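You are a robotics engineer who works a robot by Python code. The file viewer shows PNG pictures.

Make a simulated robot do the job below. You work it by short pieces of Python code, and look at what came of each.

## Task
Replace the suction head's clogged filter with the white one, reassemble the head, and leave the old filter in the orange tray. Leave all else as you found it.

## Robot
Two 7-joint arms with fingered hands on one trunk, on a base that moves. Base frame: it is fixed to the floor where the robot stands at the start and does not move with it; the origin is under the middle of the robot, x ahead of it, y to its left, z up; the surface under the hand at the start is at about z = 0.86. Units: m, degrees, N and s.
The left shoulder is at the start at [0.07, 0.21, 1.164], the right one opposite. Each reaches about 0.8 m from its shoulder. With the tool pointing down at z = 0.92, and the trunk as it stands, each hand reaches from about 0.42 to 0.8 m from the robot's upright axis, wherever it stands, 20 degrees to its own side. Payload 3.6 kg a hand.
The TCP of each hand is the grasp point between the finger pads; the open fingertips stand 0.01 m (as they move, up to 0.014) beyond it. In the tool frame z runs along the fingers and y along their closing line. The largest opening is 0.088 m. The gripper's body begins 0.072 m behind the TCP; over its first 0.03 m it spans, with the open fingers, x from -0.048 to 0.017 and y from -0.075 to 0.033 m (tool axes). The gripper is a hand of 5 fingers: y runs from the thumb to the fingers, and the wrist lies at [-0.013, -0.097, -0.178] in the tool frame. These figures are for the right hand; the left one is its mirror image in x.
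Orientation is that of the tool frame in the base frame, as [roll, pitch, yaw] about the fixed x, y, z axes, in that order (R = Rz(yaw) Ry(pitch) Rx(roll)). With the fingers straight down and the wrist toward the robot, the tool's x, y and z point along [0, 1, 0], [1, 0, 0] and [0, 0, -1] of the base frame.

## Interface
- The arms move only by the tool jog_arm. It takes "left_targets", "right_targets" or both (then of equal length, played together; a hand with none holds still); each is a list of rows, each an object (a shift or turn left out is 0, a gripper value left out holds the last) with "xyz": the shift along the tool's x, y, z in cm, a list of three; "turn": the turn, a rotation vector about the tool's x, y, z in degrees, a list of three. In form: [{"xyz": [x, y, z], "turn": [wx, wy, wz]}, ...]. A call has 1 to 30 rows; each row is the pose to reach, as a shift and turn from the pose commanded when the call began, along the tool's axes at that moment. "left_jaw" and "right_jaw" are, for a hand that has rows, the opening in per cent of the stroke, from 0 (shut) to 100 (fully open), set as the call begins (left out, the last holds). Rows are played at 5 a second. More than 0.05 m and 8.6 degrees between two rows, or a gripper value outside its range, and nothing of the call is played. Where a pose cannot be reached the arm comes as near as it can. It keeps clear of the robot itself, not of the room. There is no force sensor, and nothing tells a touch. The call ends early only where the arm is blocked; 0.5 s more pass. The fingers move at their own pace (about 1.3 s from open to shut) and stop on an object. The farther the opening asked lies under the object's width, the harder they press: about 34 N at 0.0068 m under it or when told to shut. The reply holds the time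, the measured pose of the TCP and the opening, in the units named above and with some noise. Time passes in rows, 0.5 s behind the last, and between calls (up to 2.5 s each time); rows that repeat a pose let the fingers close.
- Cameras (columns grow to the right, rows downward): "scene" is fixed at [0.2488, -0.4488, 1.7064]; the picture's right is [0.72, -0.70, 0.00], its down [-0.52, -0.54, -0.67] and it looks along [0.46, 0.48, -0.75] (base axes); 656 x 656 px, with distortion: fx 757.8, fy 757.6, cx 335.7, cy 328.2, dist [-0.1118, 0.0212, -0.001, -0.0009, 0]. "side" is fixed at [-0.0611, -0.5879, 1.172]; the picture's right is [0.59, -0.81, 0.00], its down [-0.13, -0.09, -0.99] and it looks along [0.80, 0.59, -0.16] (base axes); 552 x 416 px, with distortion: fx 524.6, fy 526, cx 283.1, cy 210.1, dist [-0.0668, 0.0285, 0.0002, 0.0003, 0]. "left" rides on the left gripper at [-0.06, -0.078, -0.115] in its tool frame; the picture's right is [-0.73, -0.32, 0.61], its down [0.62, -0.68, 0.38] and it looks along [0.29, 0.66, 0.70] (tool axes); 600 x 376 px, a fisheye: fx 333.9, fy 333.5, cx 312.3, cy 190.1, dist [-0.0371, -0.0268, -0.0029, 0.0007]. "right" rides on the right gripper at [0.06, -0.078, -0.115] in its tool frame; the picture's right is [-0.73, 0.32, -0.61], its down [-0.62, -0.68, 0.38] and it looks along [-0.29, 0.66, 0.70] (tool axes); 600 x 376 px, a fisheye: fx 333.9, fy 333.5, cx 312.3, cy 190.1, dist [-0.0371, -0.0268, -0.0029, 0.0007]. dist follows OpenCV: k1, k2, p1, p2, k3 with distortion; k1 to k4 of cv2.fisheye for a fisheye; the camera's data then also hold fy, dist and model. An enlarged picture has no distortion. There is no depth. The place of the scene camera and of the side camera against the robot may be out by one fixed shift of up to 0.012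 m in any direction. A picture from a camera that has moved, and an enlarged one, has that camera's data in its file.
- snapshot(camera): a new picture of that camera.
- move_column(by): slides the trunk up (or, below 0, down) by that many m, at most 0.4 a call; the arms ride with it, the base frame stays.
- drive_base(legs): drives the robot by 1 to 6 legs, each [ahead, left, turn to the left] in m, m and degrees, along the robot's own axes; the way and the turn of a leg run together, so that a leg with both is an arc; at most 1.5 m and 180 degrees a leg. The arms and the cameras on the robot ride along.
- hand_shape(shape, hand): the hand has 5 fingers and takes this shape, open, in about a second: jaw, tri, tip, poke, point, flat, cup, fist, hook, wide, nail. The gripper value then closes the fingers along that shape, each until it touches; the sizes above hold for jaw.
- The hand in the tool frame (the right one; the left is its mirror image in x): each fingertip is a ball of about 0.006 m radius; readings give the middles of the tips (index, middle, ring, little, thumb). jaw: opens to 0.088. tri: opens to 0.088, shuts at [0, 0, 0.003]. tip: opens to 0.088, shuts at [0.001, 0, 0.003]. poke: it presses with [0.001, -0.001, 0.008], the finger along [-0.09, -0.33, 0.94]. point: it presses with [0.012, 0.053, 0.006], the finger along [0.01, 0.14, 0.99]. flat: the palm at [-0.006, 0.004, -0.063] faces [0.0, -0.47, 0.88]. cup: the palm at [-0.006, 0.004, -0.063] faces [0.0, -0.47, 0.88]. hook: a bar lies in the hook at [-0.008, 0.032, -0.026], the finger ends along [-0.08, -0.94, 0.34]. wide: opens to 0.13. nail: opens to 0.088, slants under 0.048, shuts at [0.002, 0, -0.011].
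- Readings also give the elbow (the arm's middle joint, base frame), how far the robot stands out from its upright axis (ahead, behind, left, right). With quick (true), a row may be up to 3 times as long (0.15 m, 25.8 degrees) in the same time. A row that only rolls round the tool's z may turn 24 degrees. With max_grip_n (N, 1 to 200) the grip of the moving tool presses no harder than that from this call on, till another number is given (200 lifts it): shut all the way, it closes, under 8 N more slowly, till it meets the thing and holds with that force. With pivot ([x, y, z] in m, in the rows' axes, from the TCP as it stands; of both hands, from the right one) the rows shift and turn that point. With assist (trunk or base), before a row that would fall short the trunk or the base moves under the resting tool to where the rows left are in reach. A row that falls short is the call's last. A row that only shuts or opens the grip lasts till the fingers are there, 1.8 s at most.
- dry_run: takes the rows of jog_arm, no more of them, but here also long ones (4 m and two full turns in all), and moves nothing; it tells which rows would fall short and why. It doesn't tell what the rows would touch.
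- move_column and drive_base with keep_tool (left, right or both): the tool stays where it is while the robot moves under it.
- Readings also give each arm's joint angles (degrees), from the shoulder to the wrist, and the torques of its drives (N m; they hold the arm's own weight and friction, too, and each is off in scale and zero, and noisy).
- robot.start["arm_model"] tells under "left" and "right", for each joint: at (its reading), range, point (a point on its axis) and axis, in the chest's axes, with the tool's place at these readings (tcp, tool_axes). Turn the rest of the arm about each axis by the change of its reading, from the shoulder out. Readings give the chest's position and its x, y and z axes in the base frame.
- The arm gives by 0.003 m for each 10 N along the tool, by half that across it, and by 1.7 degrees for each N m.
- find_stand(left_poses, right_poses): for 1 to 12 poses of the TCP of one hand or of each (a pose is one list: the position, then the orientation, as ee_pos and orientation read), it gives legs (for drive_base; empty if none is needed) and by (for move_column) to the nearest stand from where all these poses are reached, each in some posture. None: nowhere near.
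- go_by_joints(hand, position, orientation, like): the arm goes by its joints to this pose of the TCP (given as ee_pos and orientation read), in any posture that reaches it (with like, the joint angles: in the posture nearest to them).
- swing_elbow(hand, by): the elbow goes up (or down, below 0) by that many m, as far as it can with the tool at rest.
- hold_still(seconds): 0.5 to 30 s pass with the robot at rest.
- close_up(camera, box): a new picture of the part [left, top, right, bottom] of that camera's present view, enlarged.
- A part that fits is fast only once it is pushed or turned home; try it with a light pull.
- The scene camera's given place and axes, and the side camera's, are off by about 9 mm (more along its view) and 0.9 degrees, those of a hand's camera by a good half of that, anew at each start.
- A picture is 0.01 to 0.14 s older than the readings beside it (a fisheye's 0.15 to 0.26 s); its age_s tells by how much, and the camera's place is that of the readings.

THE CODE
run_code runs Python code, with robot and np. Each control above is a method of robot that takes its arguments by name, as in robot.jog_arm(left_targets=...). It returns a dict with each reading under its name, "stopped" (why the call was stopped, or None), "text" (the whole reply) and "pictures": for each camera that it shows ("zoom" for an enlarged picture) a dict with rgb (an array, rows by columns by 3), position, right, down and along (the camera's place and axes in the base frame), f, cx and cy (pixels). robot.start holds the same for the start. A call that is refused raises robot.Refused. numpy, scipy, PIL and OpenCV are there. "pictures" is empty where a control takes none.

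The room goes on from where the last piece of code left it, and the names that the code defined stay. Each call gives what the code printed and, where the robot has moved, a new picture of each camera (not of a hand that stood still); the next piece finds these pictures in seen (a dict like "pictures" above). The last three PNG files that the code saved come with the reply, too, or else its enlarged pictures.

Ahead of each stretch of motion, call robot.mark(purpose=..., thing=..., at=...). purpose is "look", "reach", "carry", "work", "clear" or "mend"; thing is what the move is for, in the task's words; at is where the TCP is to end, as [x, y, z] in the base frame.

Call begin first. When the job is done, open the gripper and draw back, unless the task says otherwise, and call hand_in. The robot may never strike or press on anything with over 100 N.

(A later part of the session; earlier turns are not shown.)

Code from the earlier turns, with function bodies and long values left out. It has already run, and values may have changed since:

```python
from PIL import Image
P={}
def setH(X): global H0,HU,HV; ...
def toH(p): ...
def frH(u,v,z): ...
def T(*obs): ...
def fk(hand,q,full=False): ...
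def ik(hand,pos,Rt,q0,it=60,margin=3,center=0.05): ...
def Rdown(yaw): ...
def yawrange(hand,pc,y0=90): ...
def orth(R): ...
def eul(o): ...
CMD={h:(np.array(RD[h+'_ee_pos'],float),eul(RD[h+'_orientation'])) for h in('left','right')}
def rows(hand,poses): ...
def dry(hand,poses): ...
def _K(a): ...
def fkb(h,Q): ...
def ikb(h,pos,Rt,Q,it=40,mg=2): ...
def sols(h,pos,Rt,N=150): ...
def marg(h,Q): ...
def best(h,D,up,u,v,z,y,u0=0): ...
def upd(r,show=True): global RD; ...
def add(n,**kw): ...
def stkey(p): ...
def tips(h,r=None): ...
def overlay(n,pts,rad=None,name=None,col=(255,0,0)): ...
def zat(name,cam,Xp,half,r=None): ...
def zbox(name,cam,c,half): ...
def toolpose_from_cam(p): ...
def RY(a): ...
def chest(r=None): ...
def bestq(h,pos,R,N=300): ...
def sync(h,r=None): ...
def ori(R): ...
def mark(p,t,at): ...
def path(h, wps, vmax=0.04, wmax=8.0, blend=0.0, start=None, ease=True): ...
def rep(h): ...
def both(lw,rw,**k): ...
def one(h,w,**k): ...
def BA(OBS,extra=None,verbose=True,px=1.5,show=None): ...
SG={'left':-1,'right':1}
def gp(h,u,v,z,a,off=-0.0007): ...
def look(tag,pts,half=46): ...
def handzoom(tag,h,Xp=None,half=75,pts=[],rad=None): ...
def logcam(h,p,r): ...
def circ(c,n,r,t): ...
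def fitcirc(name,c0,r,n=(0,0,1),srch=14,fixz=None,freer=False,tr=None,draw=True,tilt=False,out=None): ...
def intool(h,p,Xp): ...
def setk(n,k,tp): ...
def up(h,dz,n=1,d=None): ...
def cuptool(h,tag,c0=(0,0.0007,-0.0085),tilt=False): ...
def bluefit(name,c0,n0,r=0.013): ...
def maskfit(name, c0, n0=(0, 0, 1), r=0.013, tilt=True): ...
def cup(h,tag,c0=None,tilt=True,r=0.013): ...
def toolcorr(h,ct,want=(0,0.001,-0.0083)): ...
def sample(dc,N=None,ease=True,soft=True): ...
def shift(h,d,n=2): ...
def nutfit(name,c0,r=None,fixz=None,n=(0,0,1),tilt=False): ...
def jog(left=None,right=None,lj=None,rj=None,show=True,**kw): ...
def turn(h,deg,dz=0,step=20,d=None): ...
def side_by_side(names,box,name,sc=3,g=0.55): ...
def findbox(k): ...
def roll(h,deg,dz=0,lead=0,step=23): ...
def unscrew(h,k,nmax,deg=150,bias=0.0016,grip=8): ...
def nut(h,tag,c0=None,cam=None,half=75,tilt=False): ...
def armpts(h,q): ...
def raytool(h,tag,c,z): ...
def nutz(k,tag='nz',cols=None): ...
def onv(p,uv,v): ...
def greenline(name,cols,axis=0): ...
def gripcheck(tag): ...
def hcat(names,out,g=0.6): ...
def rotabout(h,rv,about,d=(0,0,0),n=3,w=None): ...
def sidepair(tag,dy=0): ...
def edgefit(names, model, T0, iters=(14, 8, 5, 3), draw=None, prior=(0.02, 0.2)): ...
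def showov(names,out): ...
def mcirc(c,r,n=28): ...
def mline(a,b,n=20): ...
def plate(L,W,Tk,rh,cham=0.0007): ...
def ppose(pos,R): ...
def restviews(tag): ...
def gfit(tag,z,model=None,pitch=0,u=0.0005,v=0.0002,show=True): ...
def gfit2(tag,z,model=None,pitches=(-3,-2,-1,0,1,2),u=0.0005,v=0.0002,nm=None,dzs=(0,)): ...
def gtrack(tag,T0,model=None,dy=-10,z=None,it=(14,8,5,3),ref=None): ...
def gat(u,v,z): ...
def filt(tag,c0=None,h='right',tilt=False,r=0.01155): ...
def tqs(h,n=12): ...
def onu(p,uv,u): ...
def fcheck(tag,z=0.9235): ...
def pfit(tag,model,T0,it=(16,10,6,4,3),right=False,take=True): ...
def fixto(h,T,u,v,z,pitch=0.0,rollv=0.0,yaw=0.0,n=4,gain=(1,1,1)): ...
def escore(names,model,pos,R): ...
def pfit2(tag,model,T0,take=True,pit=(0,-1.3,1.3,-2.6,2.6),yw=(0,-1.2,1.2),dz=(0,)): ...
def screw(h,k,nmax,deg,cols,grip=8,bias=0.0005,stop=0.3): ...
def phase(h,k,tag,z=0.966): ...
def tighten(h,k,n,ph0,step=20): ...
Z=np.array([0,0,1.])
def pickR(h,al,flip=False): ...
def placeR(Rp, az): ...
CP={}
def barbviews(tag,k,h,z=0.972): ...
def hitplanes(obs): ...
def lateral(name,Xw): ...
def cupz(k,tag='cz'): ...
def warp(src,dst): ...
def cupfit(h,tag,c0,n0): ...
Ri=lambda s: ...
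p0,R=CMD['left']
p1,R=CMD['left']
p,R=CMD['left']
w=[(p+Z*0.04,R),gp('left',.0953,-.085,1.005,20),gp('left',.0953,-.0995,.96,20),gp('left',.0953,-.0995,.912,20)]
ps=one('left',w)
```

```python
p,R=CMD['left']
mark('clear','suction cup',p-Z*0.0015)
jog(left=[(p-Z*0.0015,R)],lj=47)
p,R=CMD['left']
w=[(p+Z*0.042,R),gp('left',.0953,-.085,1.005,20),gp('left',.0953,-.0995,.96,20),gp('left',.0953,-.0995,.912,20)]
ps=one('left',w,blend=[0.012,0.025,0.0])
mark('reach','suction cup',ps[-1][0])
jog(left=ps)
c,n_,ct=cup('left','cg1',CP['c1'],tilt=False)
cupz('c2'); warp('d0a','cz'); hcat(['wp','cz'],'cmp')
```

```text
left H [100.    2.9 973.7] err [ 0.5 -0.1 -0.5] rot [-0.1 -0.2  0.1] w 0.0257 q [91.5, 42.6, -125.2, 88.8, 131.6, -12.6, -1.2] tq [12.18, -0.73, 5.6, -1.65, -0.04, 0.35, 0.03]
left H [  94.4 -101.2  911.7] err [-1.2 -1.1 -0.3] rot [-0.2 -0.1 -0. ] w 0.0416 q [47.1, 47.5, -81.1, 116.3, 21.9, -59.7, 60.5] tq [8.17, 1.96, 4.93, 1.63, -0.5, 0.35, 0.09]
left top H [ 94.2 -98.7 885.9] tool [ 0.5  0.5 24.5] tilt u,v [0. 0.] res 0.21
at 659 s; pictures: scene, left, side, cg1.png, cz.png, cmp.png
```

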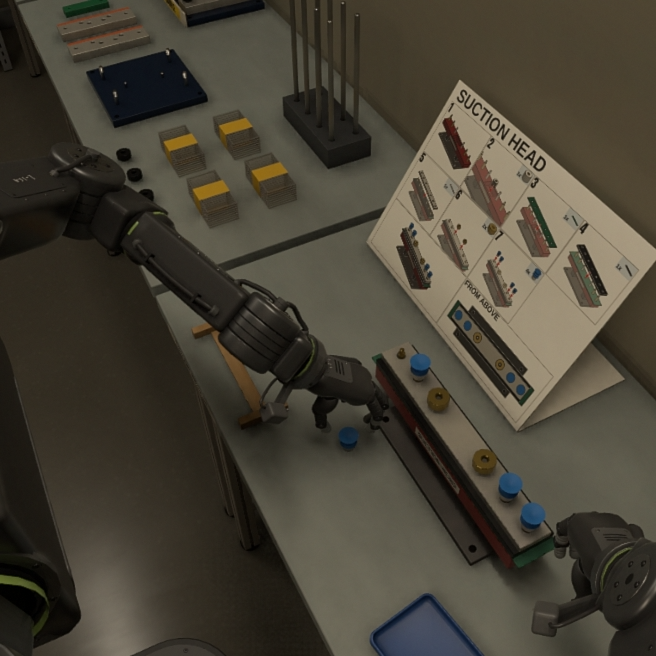

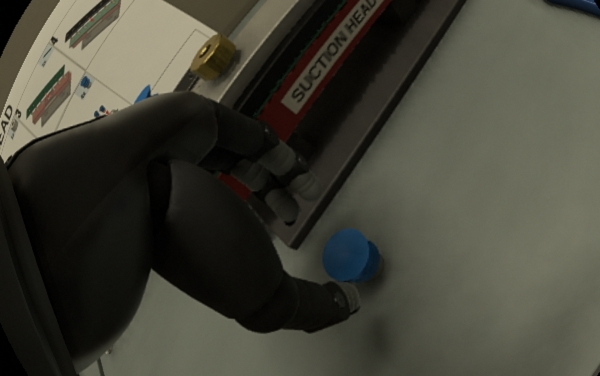

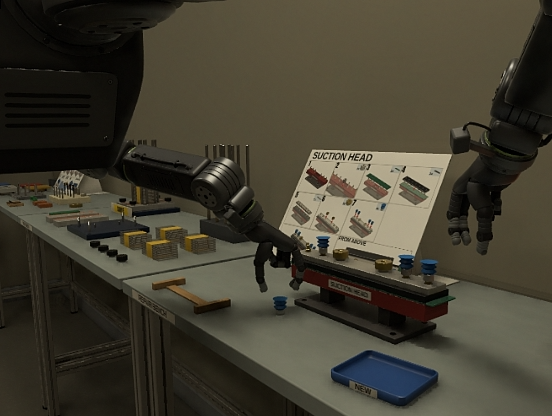

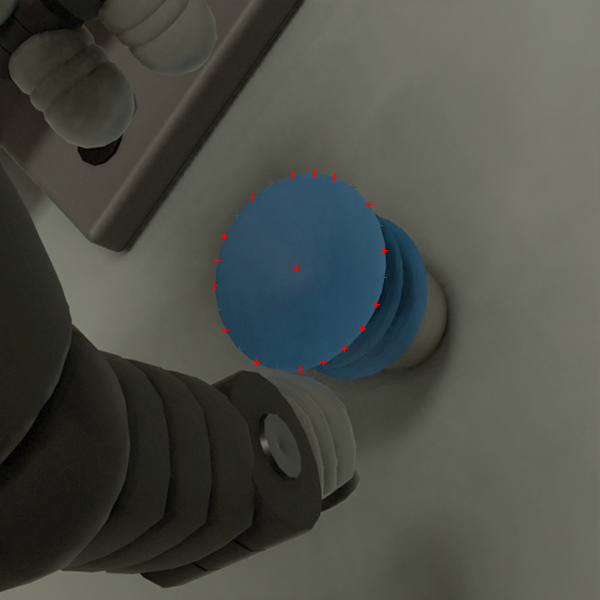

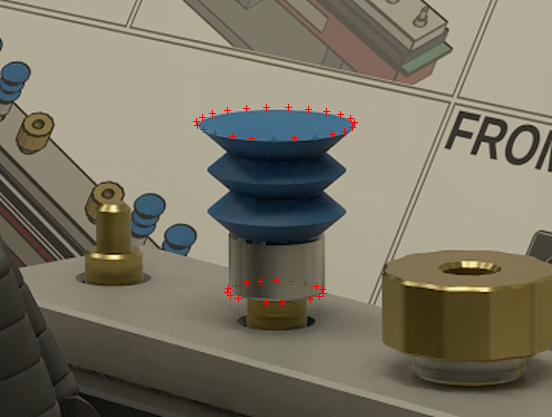

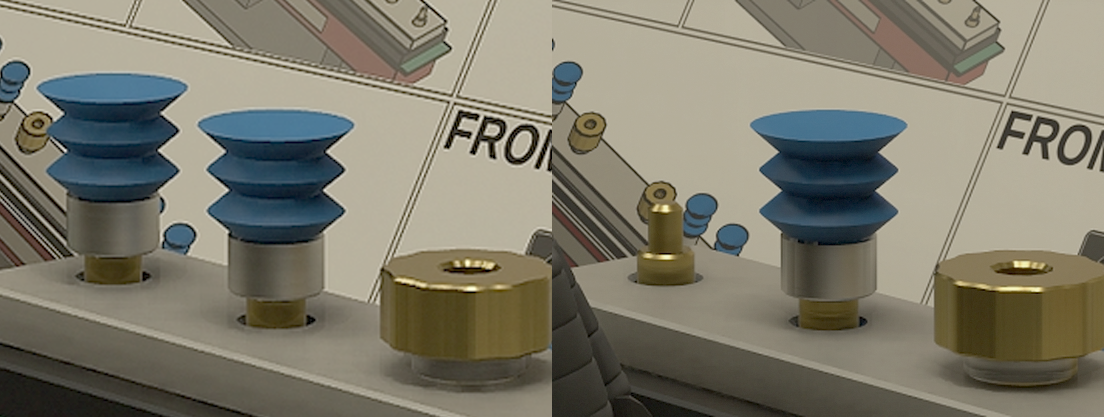

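```python
p,R=CMD['left']
d=R@np.array([0.0003,-0.0004,0.0326])
ps=shift('left',d,3)
mark('reach','suction cup',ps[-1][0])
jog(left=ps)
jog(left=[CMD['left']],lj=0,max_grip_n=12)
c,n_,ct=cup('left','cg2')
```

```text
left H [  96.1 -101.2  877.7] err [ 0.2 -0.8 -1.7] rot [-0.3 -0.  -0. ] w 0.0416 q [43.8, 45.9, -81.7, 111.4, 18.2, -55.7, 60.9] tq [8.11, 2.02, 4.79, 1.83, -0.52, 0.34, 0.11]
left H [  96.  -101.2  877.5] err [-0.  -0.7 -1.9] rot [-0.3 -0.  -0. ] w 0.0145 q [43.8, 45.9, -81.7, 111.4, 18.2, -55.7, 61.0] tq [8.11, 2.45, 4.83, 1.95, -0.46, 0.32, 0.1]
left top H [  96.  -102.8  886.9] tool [ 0.  -1.1 -9.1] tilt u,v [ 0.3 -0.7] res 0.19
at 661 s; pictures: scene, left, side, cg2.png
```

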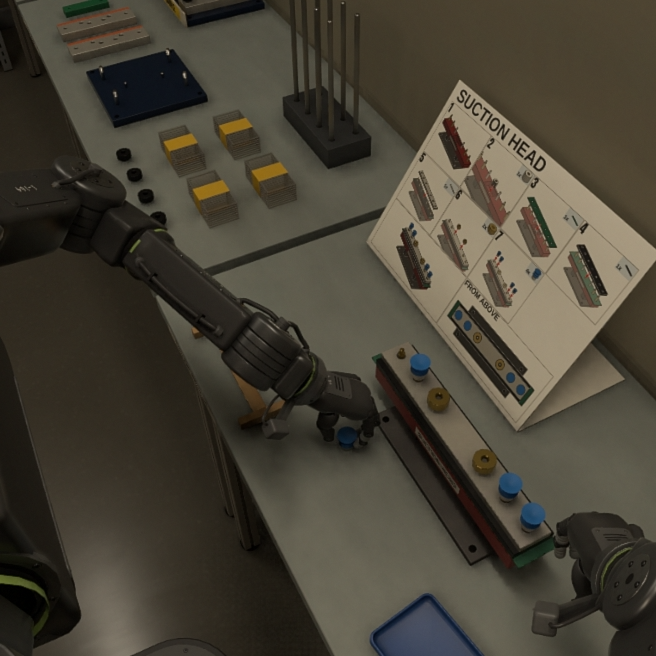

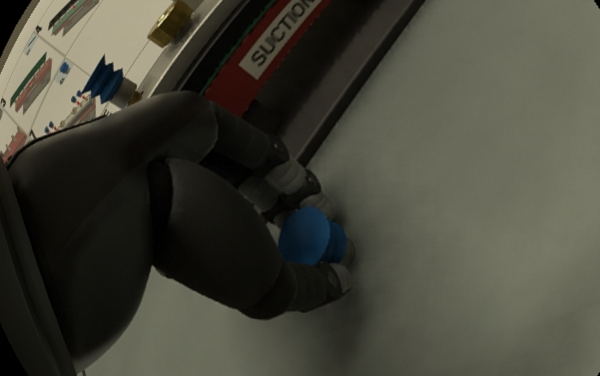

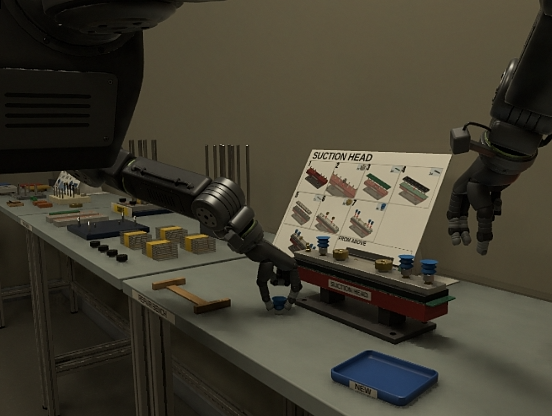

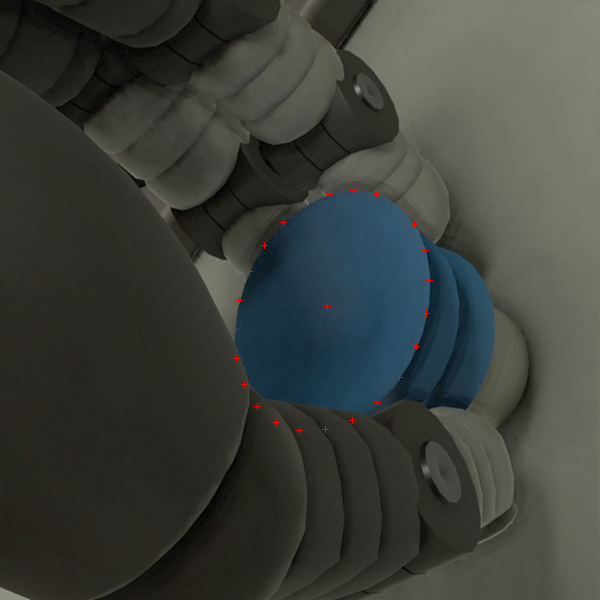

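```python
p,R=CMD['left']
off=0.0011
w=[gp('left',.098,-.100,.99,20,off),gp('left',.1384,-.02,1.005,20,off),gp('left',.1384,0,1.0,20,off),gp('left',.1384,0,.9865,20,off)]
w=[(p+Z*0.03,R)]+w
ps=one('left',w,blend=[0.01,0.04,0.008,0.004],vmax=0.035)
for q in ps: print((toH(q[0])*1000).round(0))
mark('carry','suction cup',ps[-1][0])
jog(left=ps)
barbviews('cg3','c1','left',0.975)
c,n_,ct=cup('left','cg3c')
hcat(['cg3d','cg3s','cg3h'],'cmp')
```

```text
[  96. -100.  898.]
[  96. -100.  930.]
[ 97. -99. 962.]
[105. -84. 988.]
[119. -58. 998.]
[ 133.  -30. 1003.]
[138.   0. 999.]
[138.   1. 987.]
[138.   1. 986.]
left H [139.1  -0.9 985.6] err [ 1.1 -1.9 -0.9] rot [-0.2  0.  -0. ] w 0.0143 q [61.0, 48.1, -76.3, 103.4, 45.7, -56.3, 42.1] tq [10.7, 1.49, 5.83, 0.6, -0.42, 0.47, 0.07]
left top H [136.1   3.2 992.1] tool [ 0.   3.2 -5.9] tilt u,v [-10.6  -6.8] res 0.63
at 664 s; pictures: scene, left, side, cg3c.png, cmp.png
```

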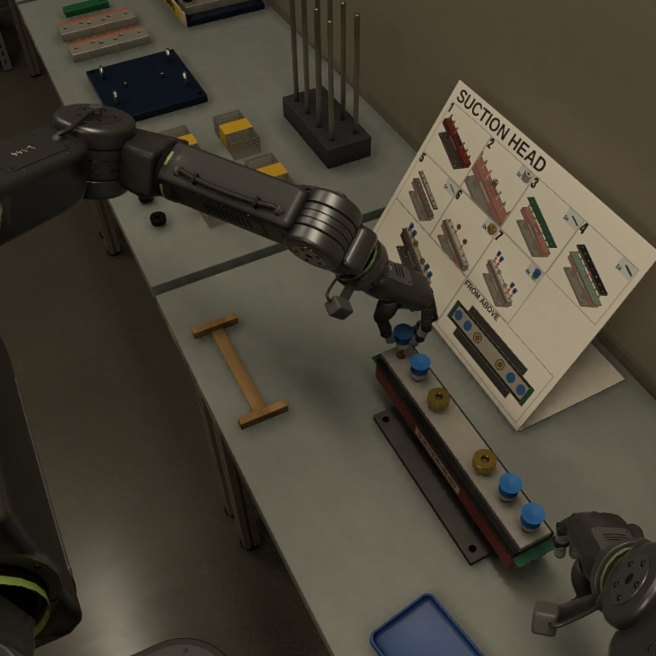

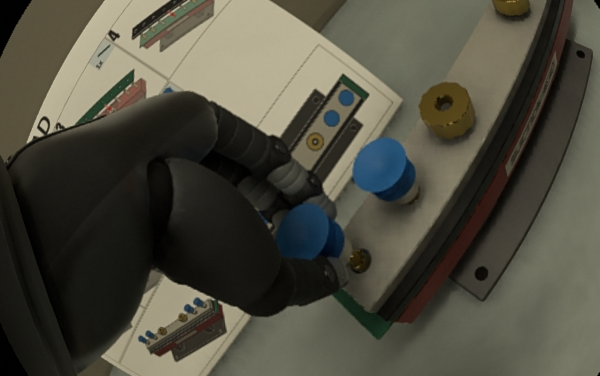

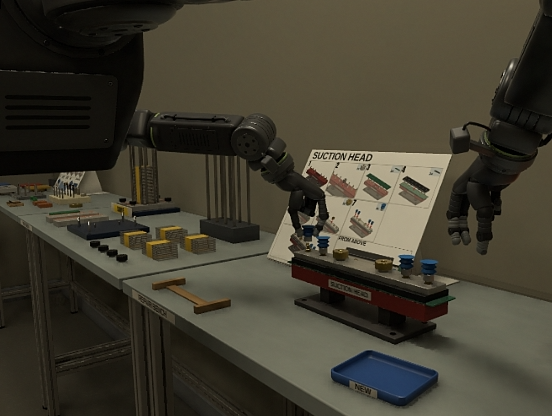

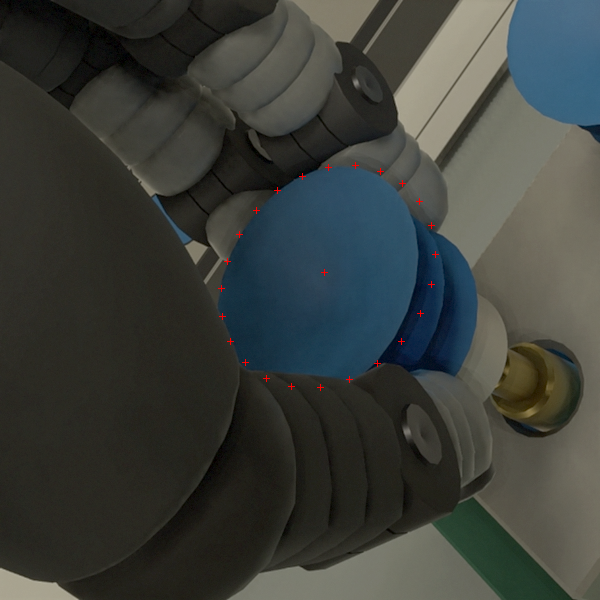

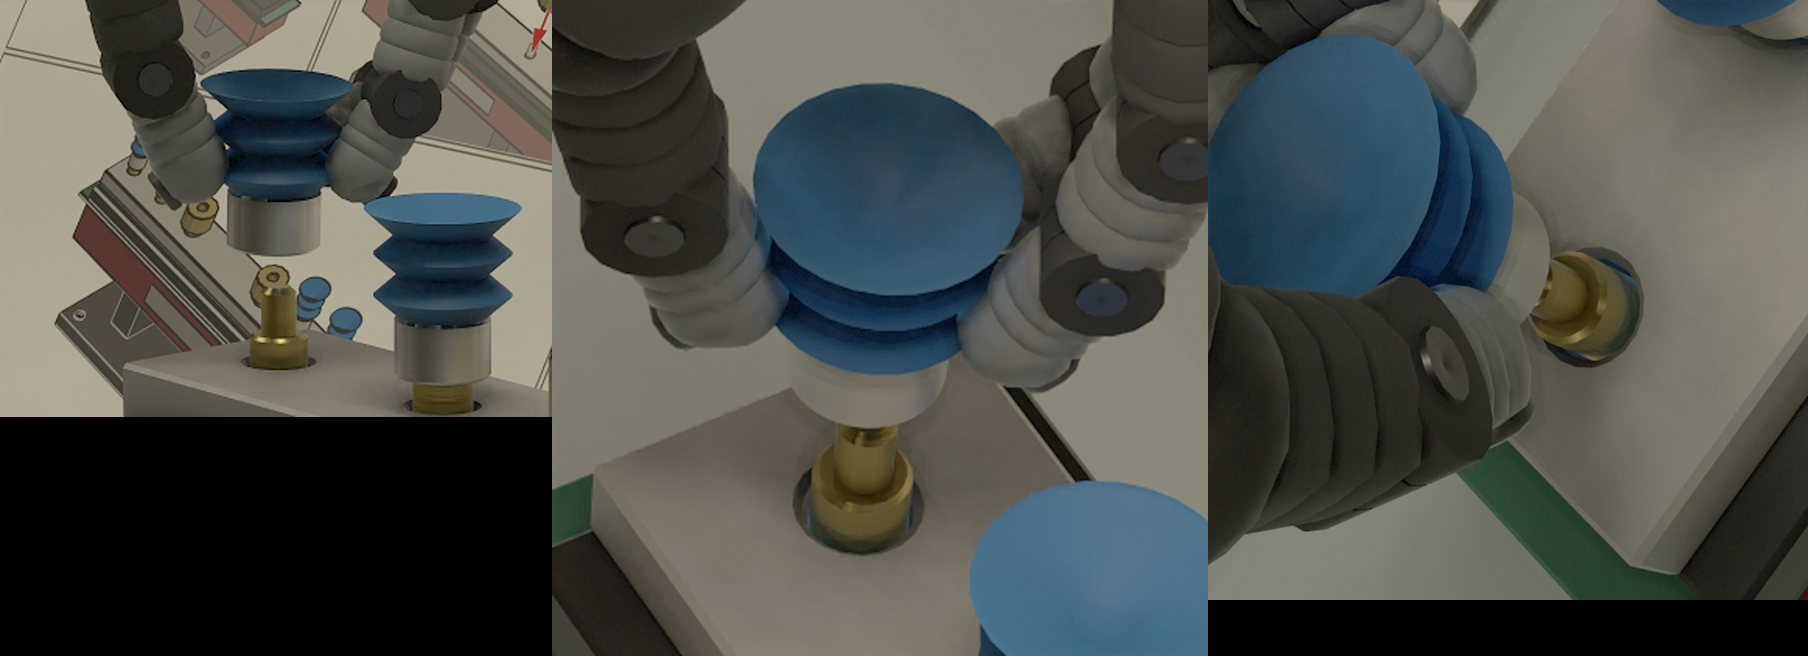

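```python
X1,e1=T(('cg3d',277,85),('cg3s',337,189)); print(toH(X1)*1000,e1)
X2,e2=T(('cg3d',273.5,246),('cg3s',316,367)); print(toH(X2)*1000,e2)
Xb,e=T(('cg3d',279,361),('cg3s',307,504)); print('hole',toH(Xb)*1000,e)
t=np.linspace(0,6.28,30)
pts=list(circ(X1,Z,.013,t))+list(circ(X2,Z,.008,t))
overlay('cg3d',pts,name='o1'); overlay('cg3s',pts,name='o2'); overlay('cg3h',pts+[Xb],name='o3')
```

```text
[138.1499  -0.1386 996.3969] [8.735689978244035e-05, 8.735689978239382e-05]
[139.5338   0.2966 968.2506] [6.448825402998094e-05, 6.448825402983974e-05]
hole [138.2543   0.1626 948.4452] [7.527619873949216e-05, 7.527619873949702e-05]
at 664 s; pictures: o1.png, o2.png, o3.png
```

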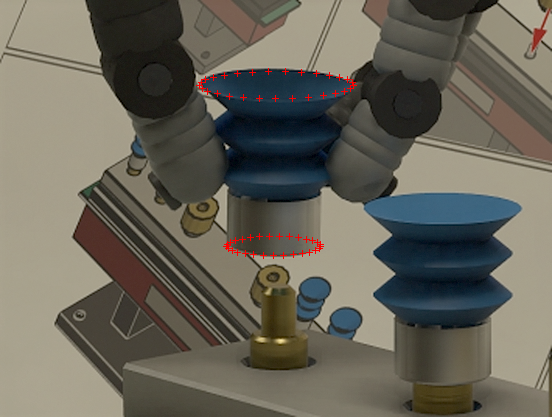

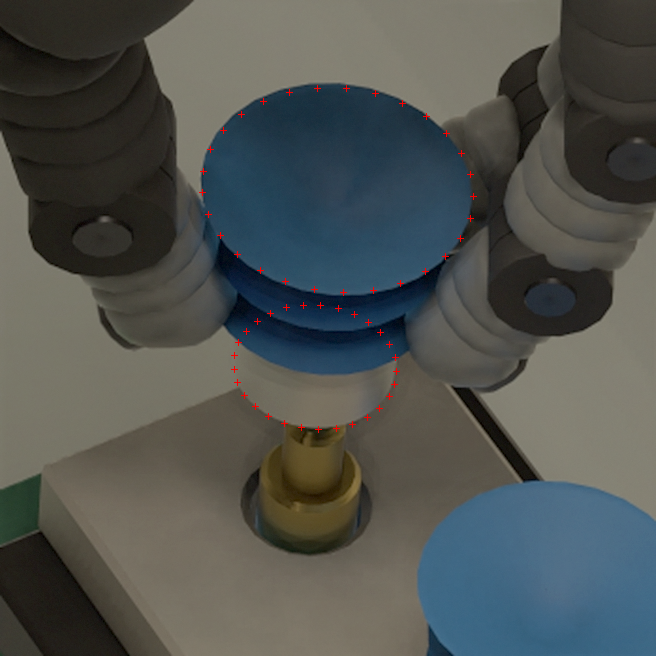

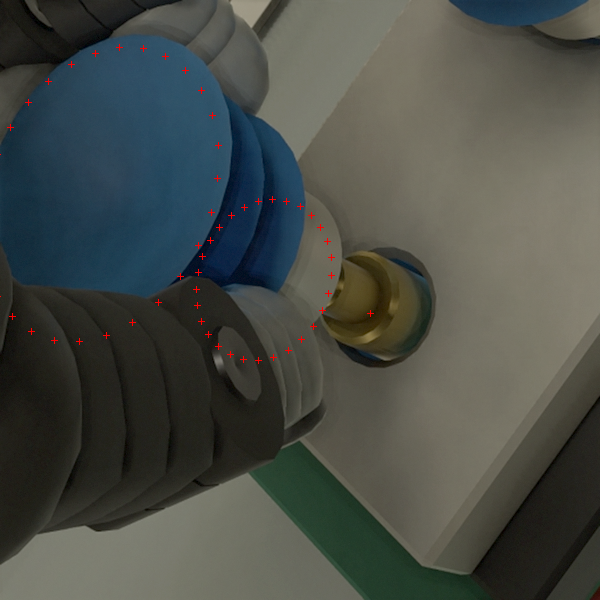

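```python
p,R=CMD['left']; dl=-HU*0.0010
ps=[(p+dl+Z*dz,R) for dz in(-0.002,-0.005,-0.008,-0.011,-0.0135,-0.0147)]
mark('carry','suction cup',ps[-1][0])
jog(left=ps)
barbviews('cg4','c1','left',0.97)
cupz('c1'); warp('d0a','cz'); hcat(['wp','cz','cg4s'],'cmp')
```

```text
left H [136.8   0.3 973. ] err [-0.3 -0.7  1.2] rot [-0.3 -0.  -0. ] w 0.0143 q [59.5, 47.4, -76.7, 102.0, 44.1, -54.8, 42.4] tq [9.75, 1.54, 5.34, 0.51, -0.29, 0.29, 0.07]
at 665 s; pictures: scene, left, side, cz.png, cmp.png
```

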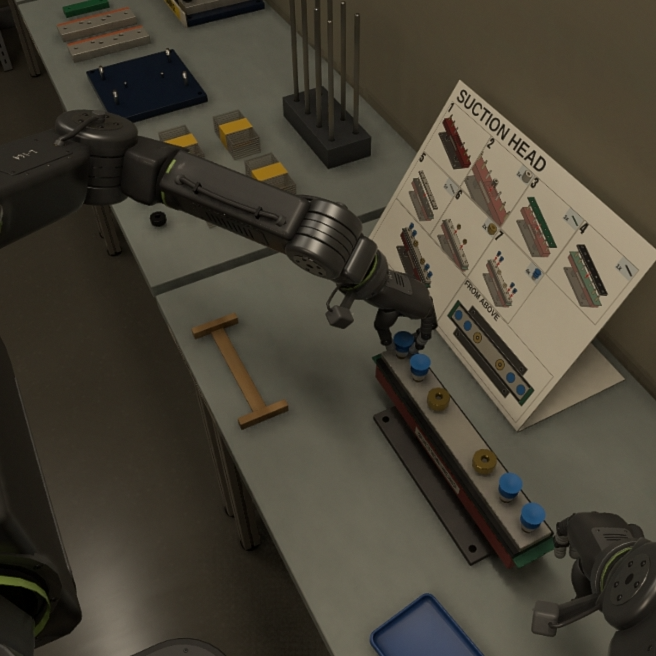

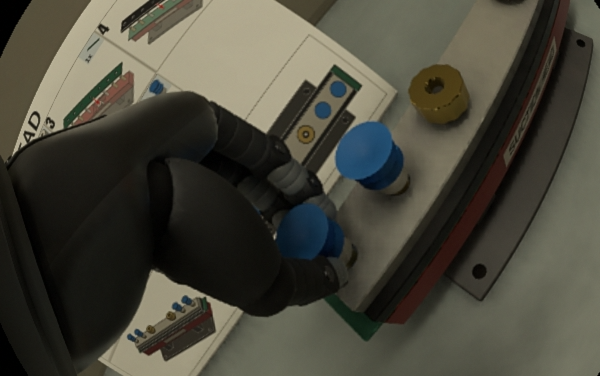

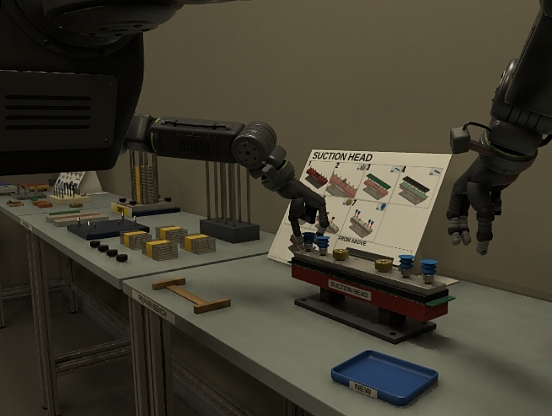

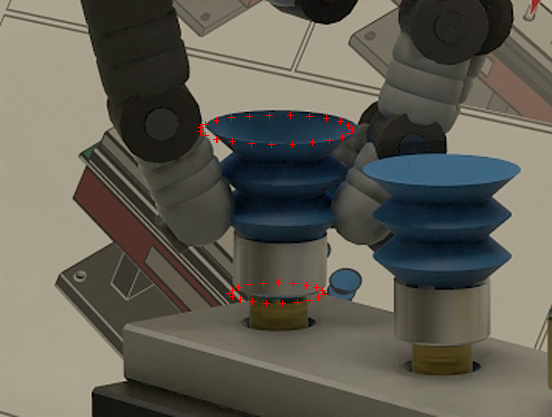

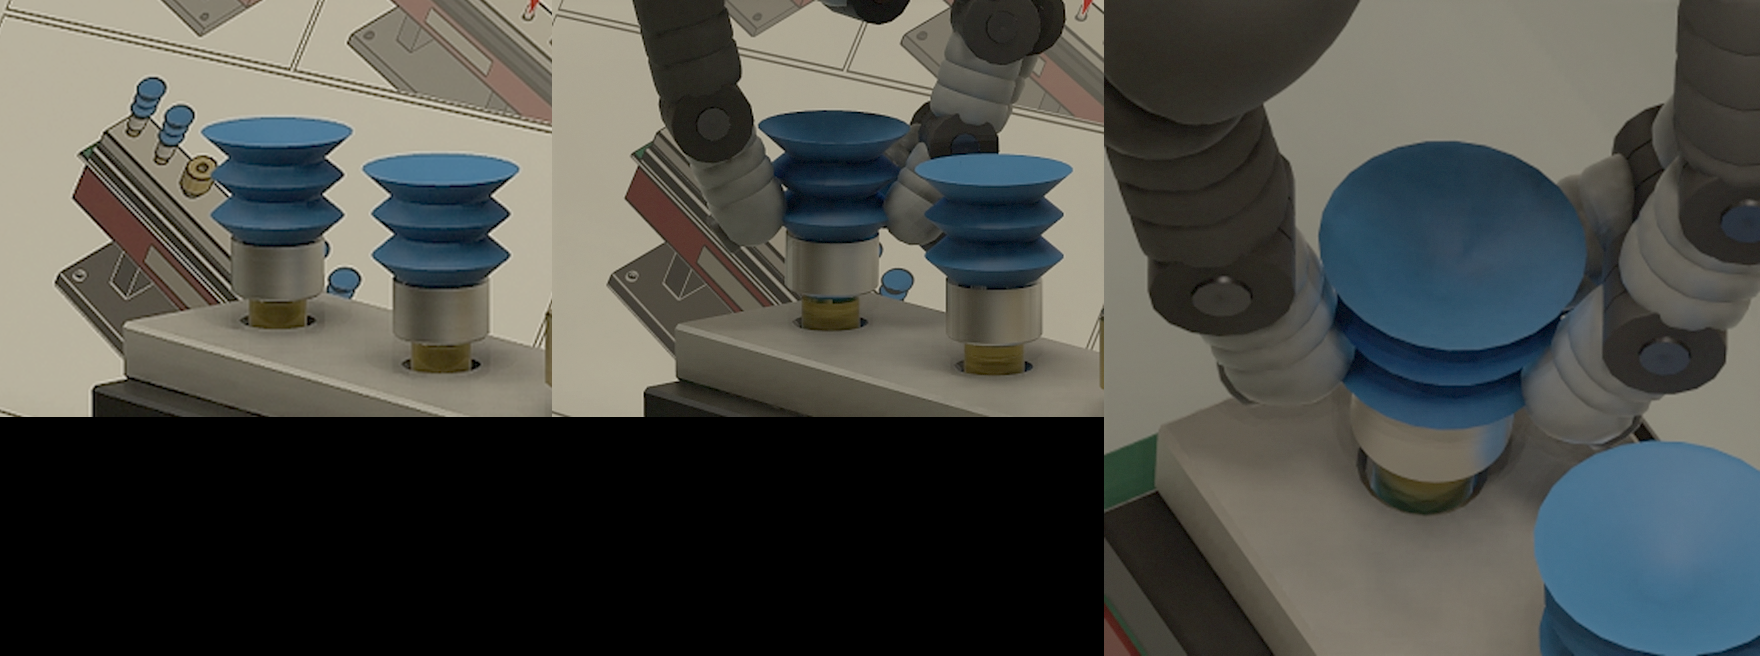

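```python
p0,R=CMD['left']; dl=HU*0.0005
ps=[(p0+dl+Z*dz,R) for dz in(-0.0015,-0.003,-0.0042)]
mark('work','suction cup',ps[-1][0])
jog(left=ps)
cupz('c1'); warp('d0a','cz'); hcat(['wp','cz'],'cmp')
```

```text
left H [137.8   0.1 971.6] err [ 0.2 -0.9  4. ] rot [-0.3 -0.1 -0. ] w 0.014 q [59.2, 47.3, -76.6, 101.8, 43.9, -54.5, 42.4] tq [7.32, 1.82, 3.39, -0.4, -0.17, -0.12, 0.0]
at 666 s; pictures: scene, side, cz.png, cmp.png
```

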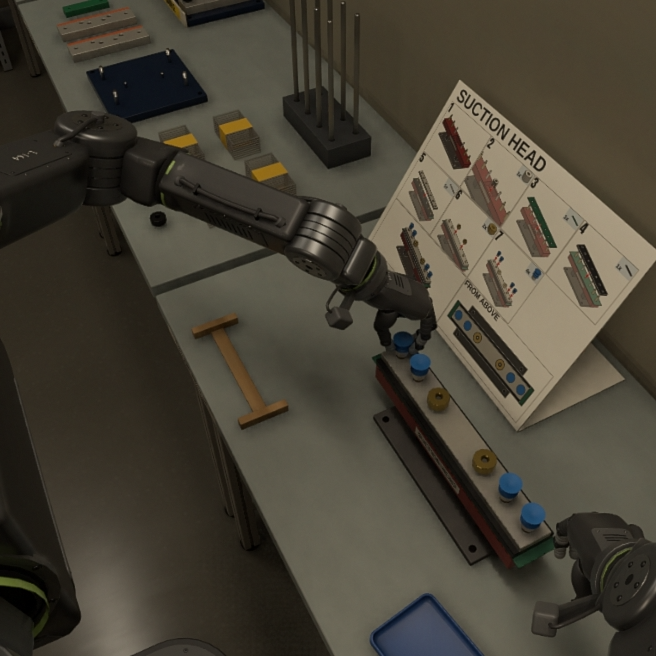

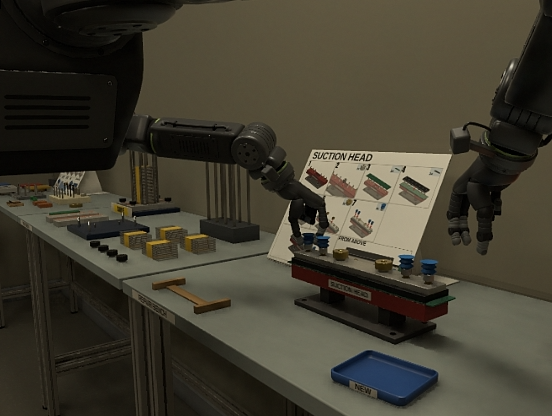

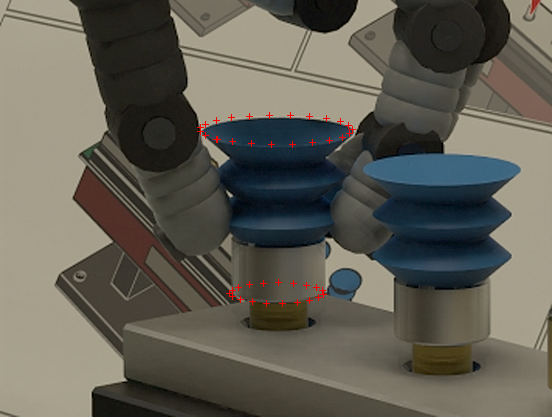

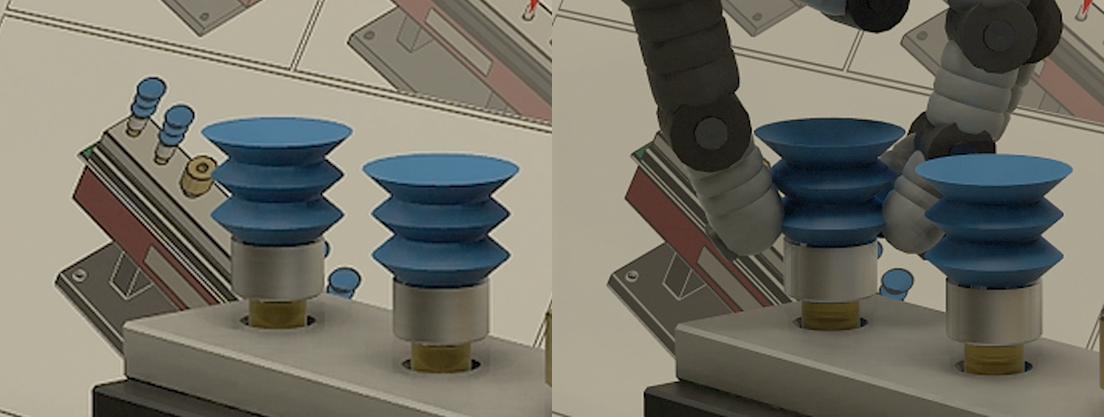

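```python
p1,R=CMD['left']
ps=[(p1+Z*dz,R) for dz in(0.002,0.0045,0.0063)]
mark('work','suction cup',ps[-1][0])
jog(left=ps)
cupz('c1'); warp('d0a','cz'); hcat(['wp','cz'],'cmp')
```

```text
left H [136.7   1.1 971.5] err [-0.8  0.  -2.4] rot [-0.3 -0.  -0.1] w 0.0138 q [59.4, 47.4, -76.5, 102.1, 44.2, -54.9, 42.3] tq [12.49, 2.53, 6.96, 1.01, -0.48, 0.43, 0.1]
at 667 s; pictures: scene, side, cz.png, cmp.png
```

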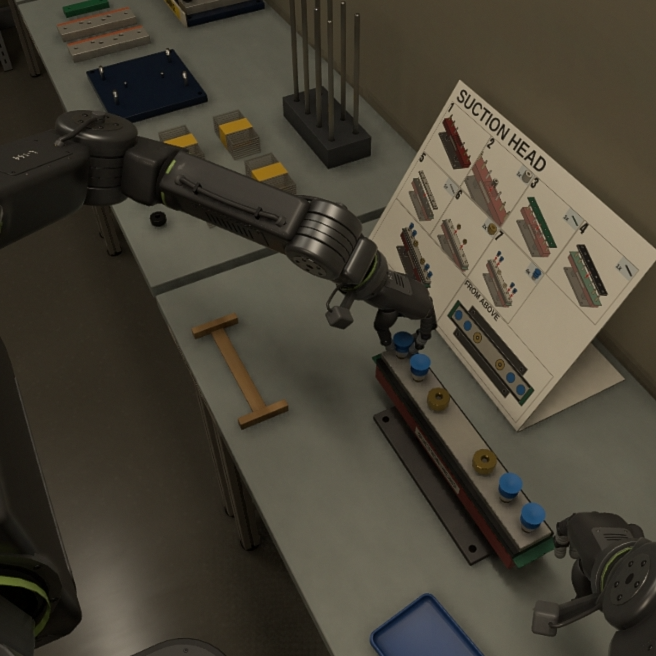

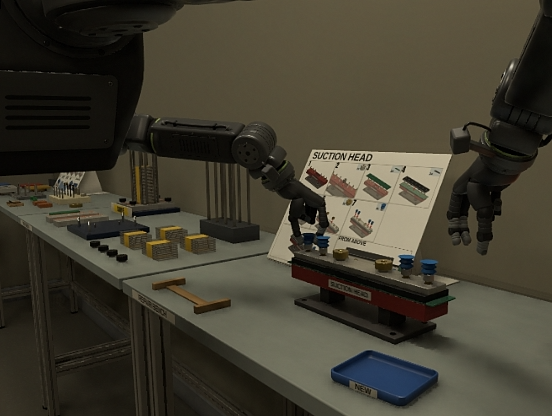

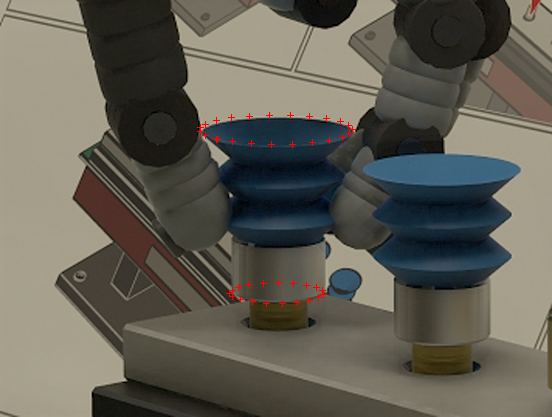

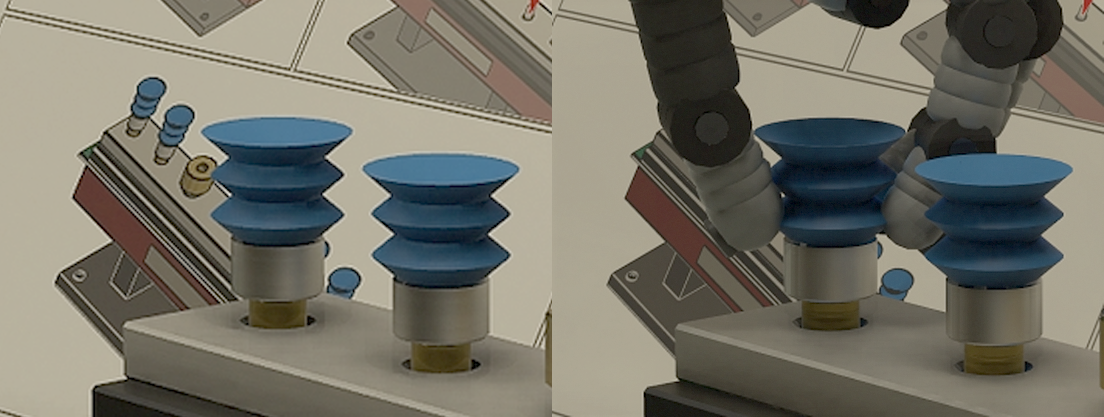

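```python
p,R=CMD['left']
mark('clear','suction cup',frH(.20,-.09,1.06))
jog(left=[(p-Z*0.002,R)],lj=47)
p,R=CMD['left']
ps=one('left',[(p+Z*0.045,R),(frH(.20,-.09,1.06),R)],blend=[0.012],vmax=0.035)
for q in ps: print((toH(q[0])*1000).round(0))
jog(left=ps)
cupz('c1'); warp('d0a','cz'); hcat(['wp','cz'],'cmp')
```

```text
left H [136.9   1.4 971.3] err [-0.6  0.4 -0.6] rot [-0.4  0.   0.1] w 0.0186 q [59.3, 47.4, -76.5, 102.0, 44.0, -54.8, 42.3] tq [10.88, 1.49, 5.81, 0.62, -0.35, 0.37, 0.05]
[138.   1. 991.]
[ 142.   -6. 1020.]
[ 159.  -31. 1032.]
[ 176.  -55. 1044.]
[ 193.  -80. 1055.]
[ 200.  -90. 1060.]
[ 200.  -90. 1060.]
left H [ 201.5  -91.7 1058.6] err [ 1.5 -1.7 -1.4] rot [-0. -0. -0.] w 0.0416 q [61.1, 70.2, -70.1, 128.2, 53.5, -61.0, 43.2] tq [7.98, 3.48, 5.75, 0.31, -0.32, 0.29, 0.04]
at 670 s; pictures: scene, left, side, cz.png, cmp.png
```

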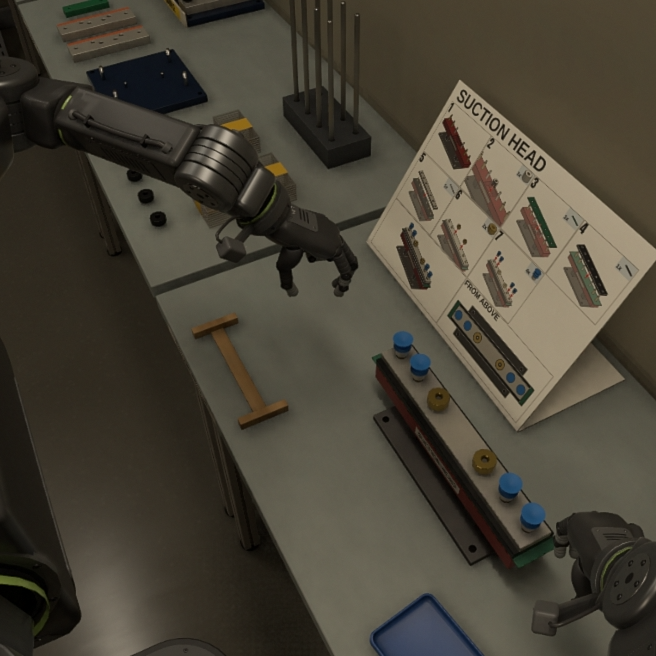

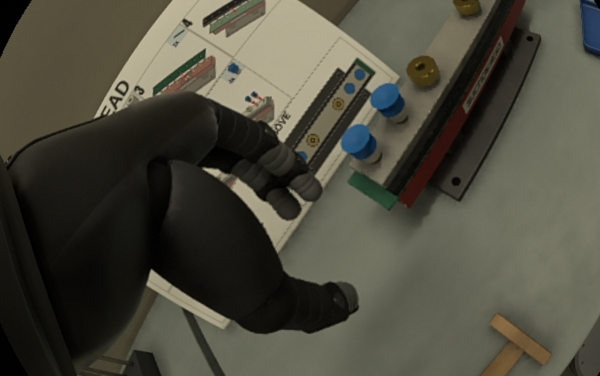

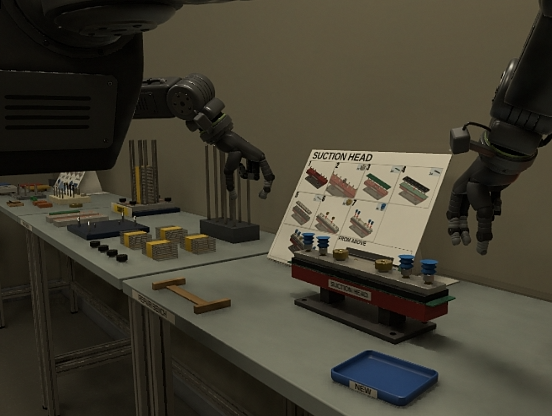

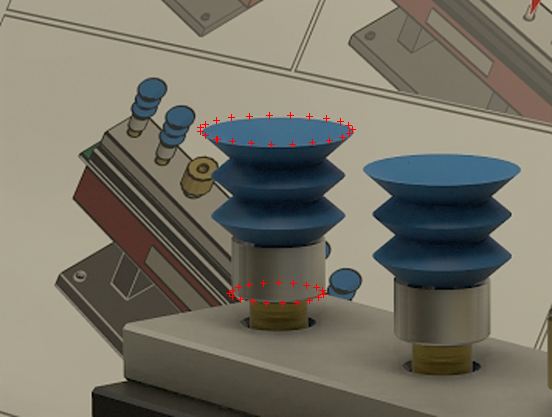

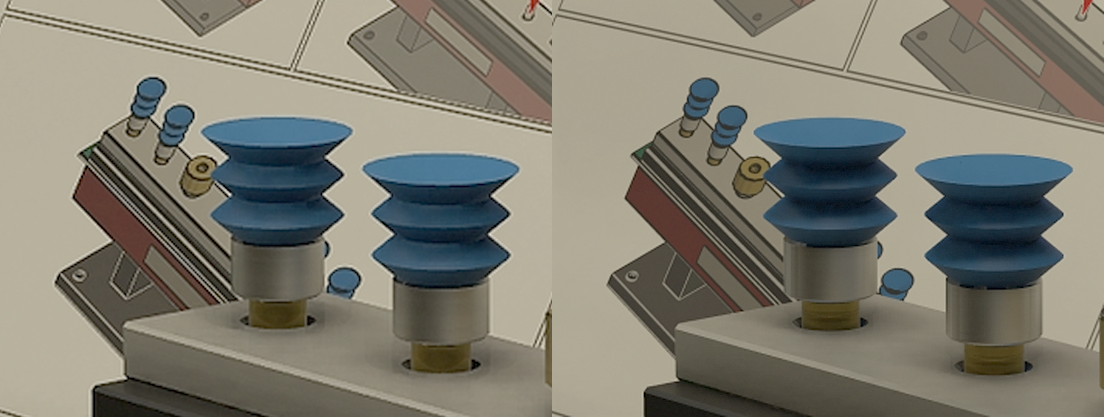

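```python
st=robot.start['pictures']
now={c:robot.snapshot(camera=c)['pictures'][c] for c in('scene','side','right')}
def g(a): return Image.fromarray(np.asarray(a).astype('uint8')).point(lambda x:int(255*(x/255)**0.65))
o=Image.new('RGB',(1312,656+416))
o.paste(g(st['scene']['rgb']),(0,0)); o.paste(g(now['scene']['rgb']),(656,0)); o.paste(g(st['side']['rgb']),(0,656)); o.paste(g(now['side']['rgb']),(656,656)); o.save('fin1.png')
zat('f_a','side',frH(-.11,0,.95),45); warp('d0e','f_a'); P['wpe']=P['wp']
zat('f_b','side',frH(0,0,.93),100)
hcat(['wpe','f_a','f_b'],'fin2')
g(now['right']['rgb']).resize((1200,752)).save('fin3.png')
print([k for k in P if k.startswith('d0')])
```

```text
['d0a', 'd0b', 'd0d', 'd0c', 'd0e', 'd0f']
at 670 s; pictures: fin1.png, fin2.png, fin3.png
```

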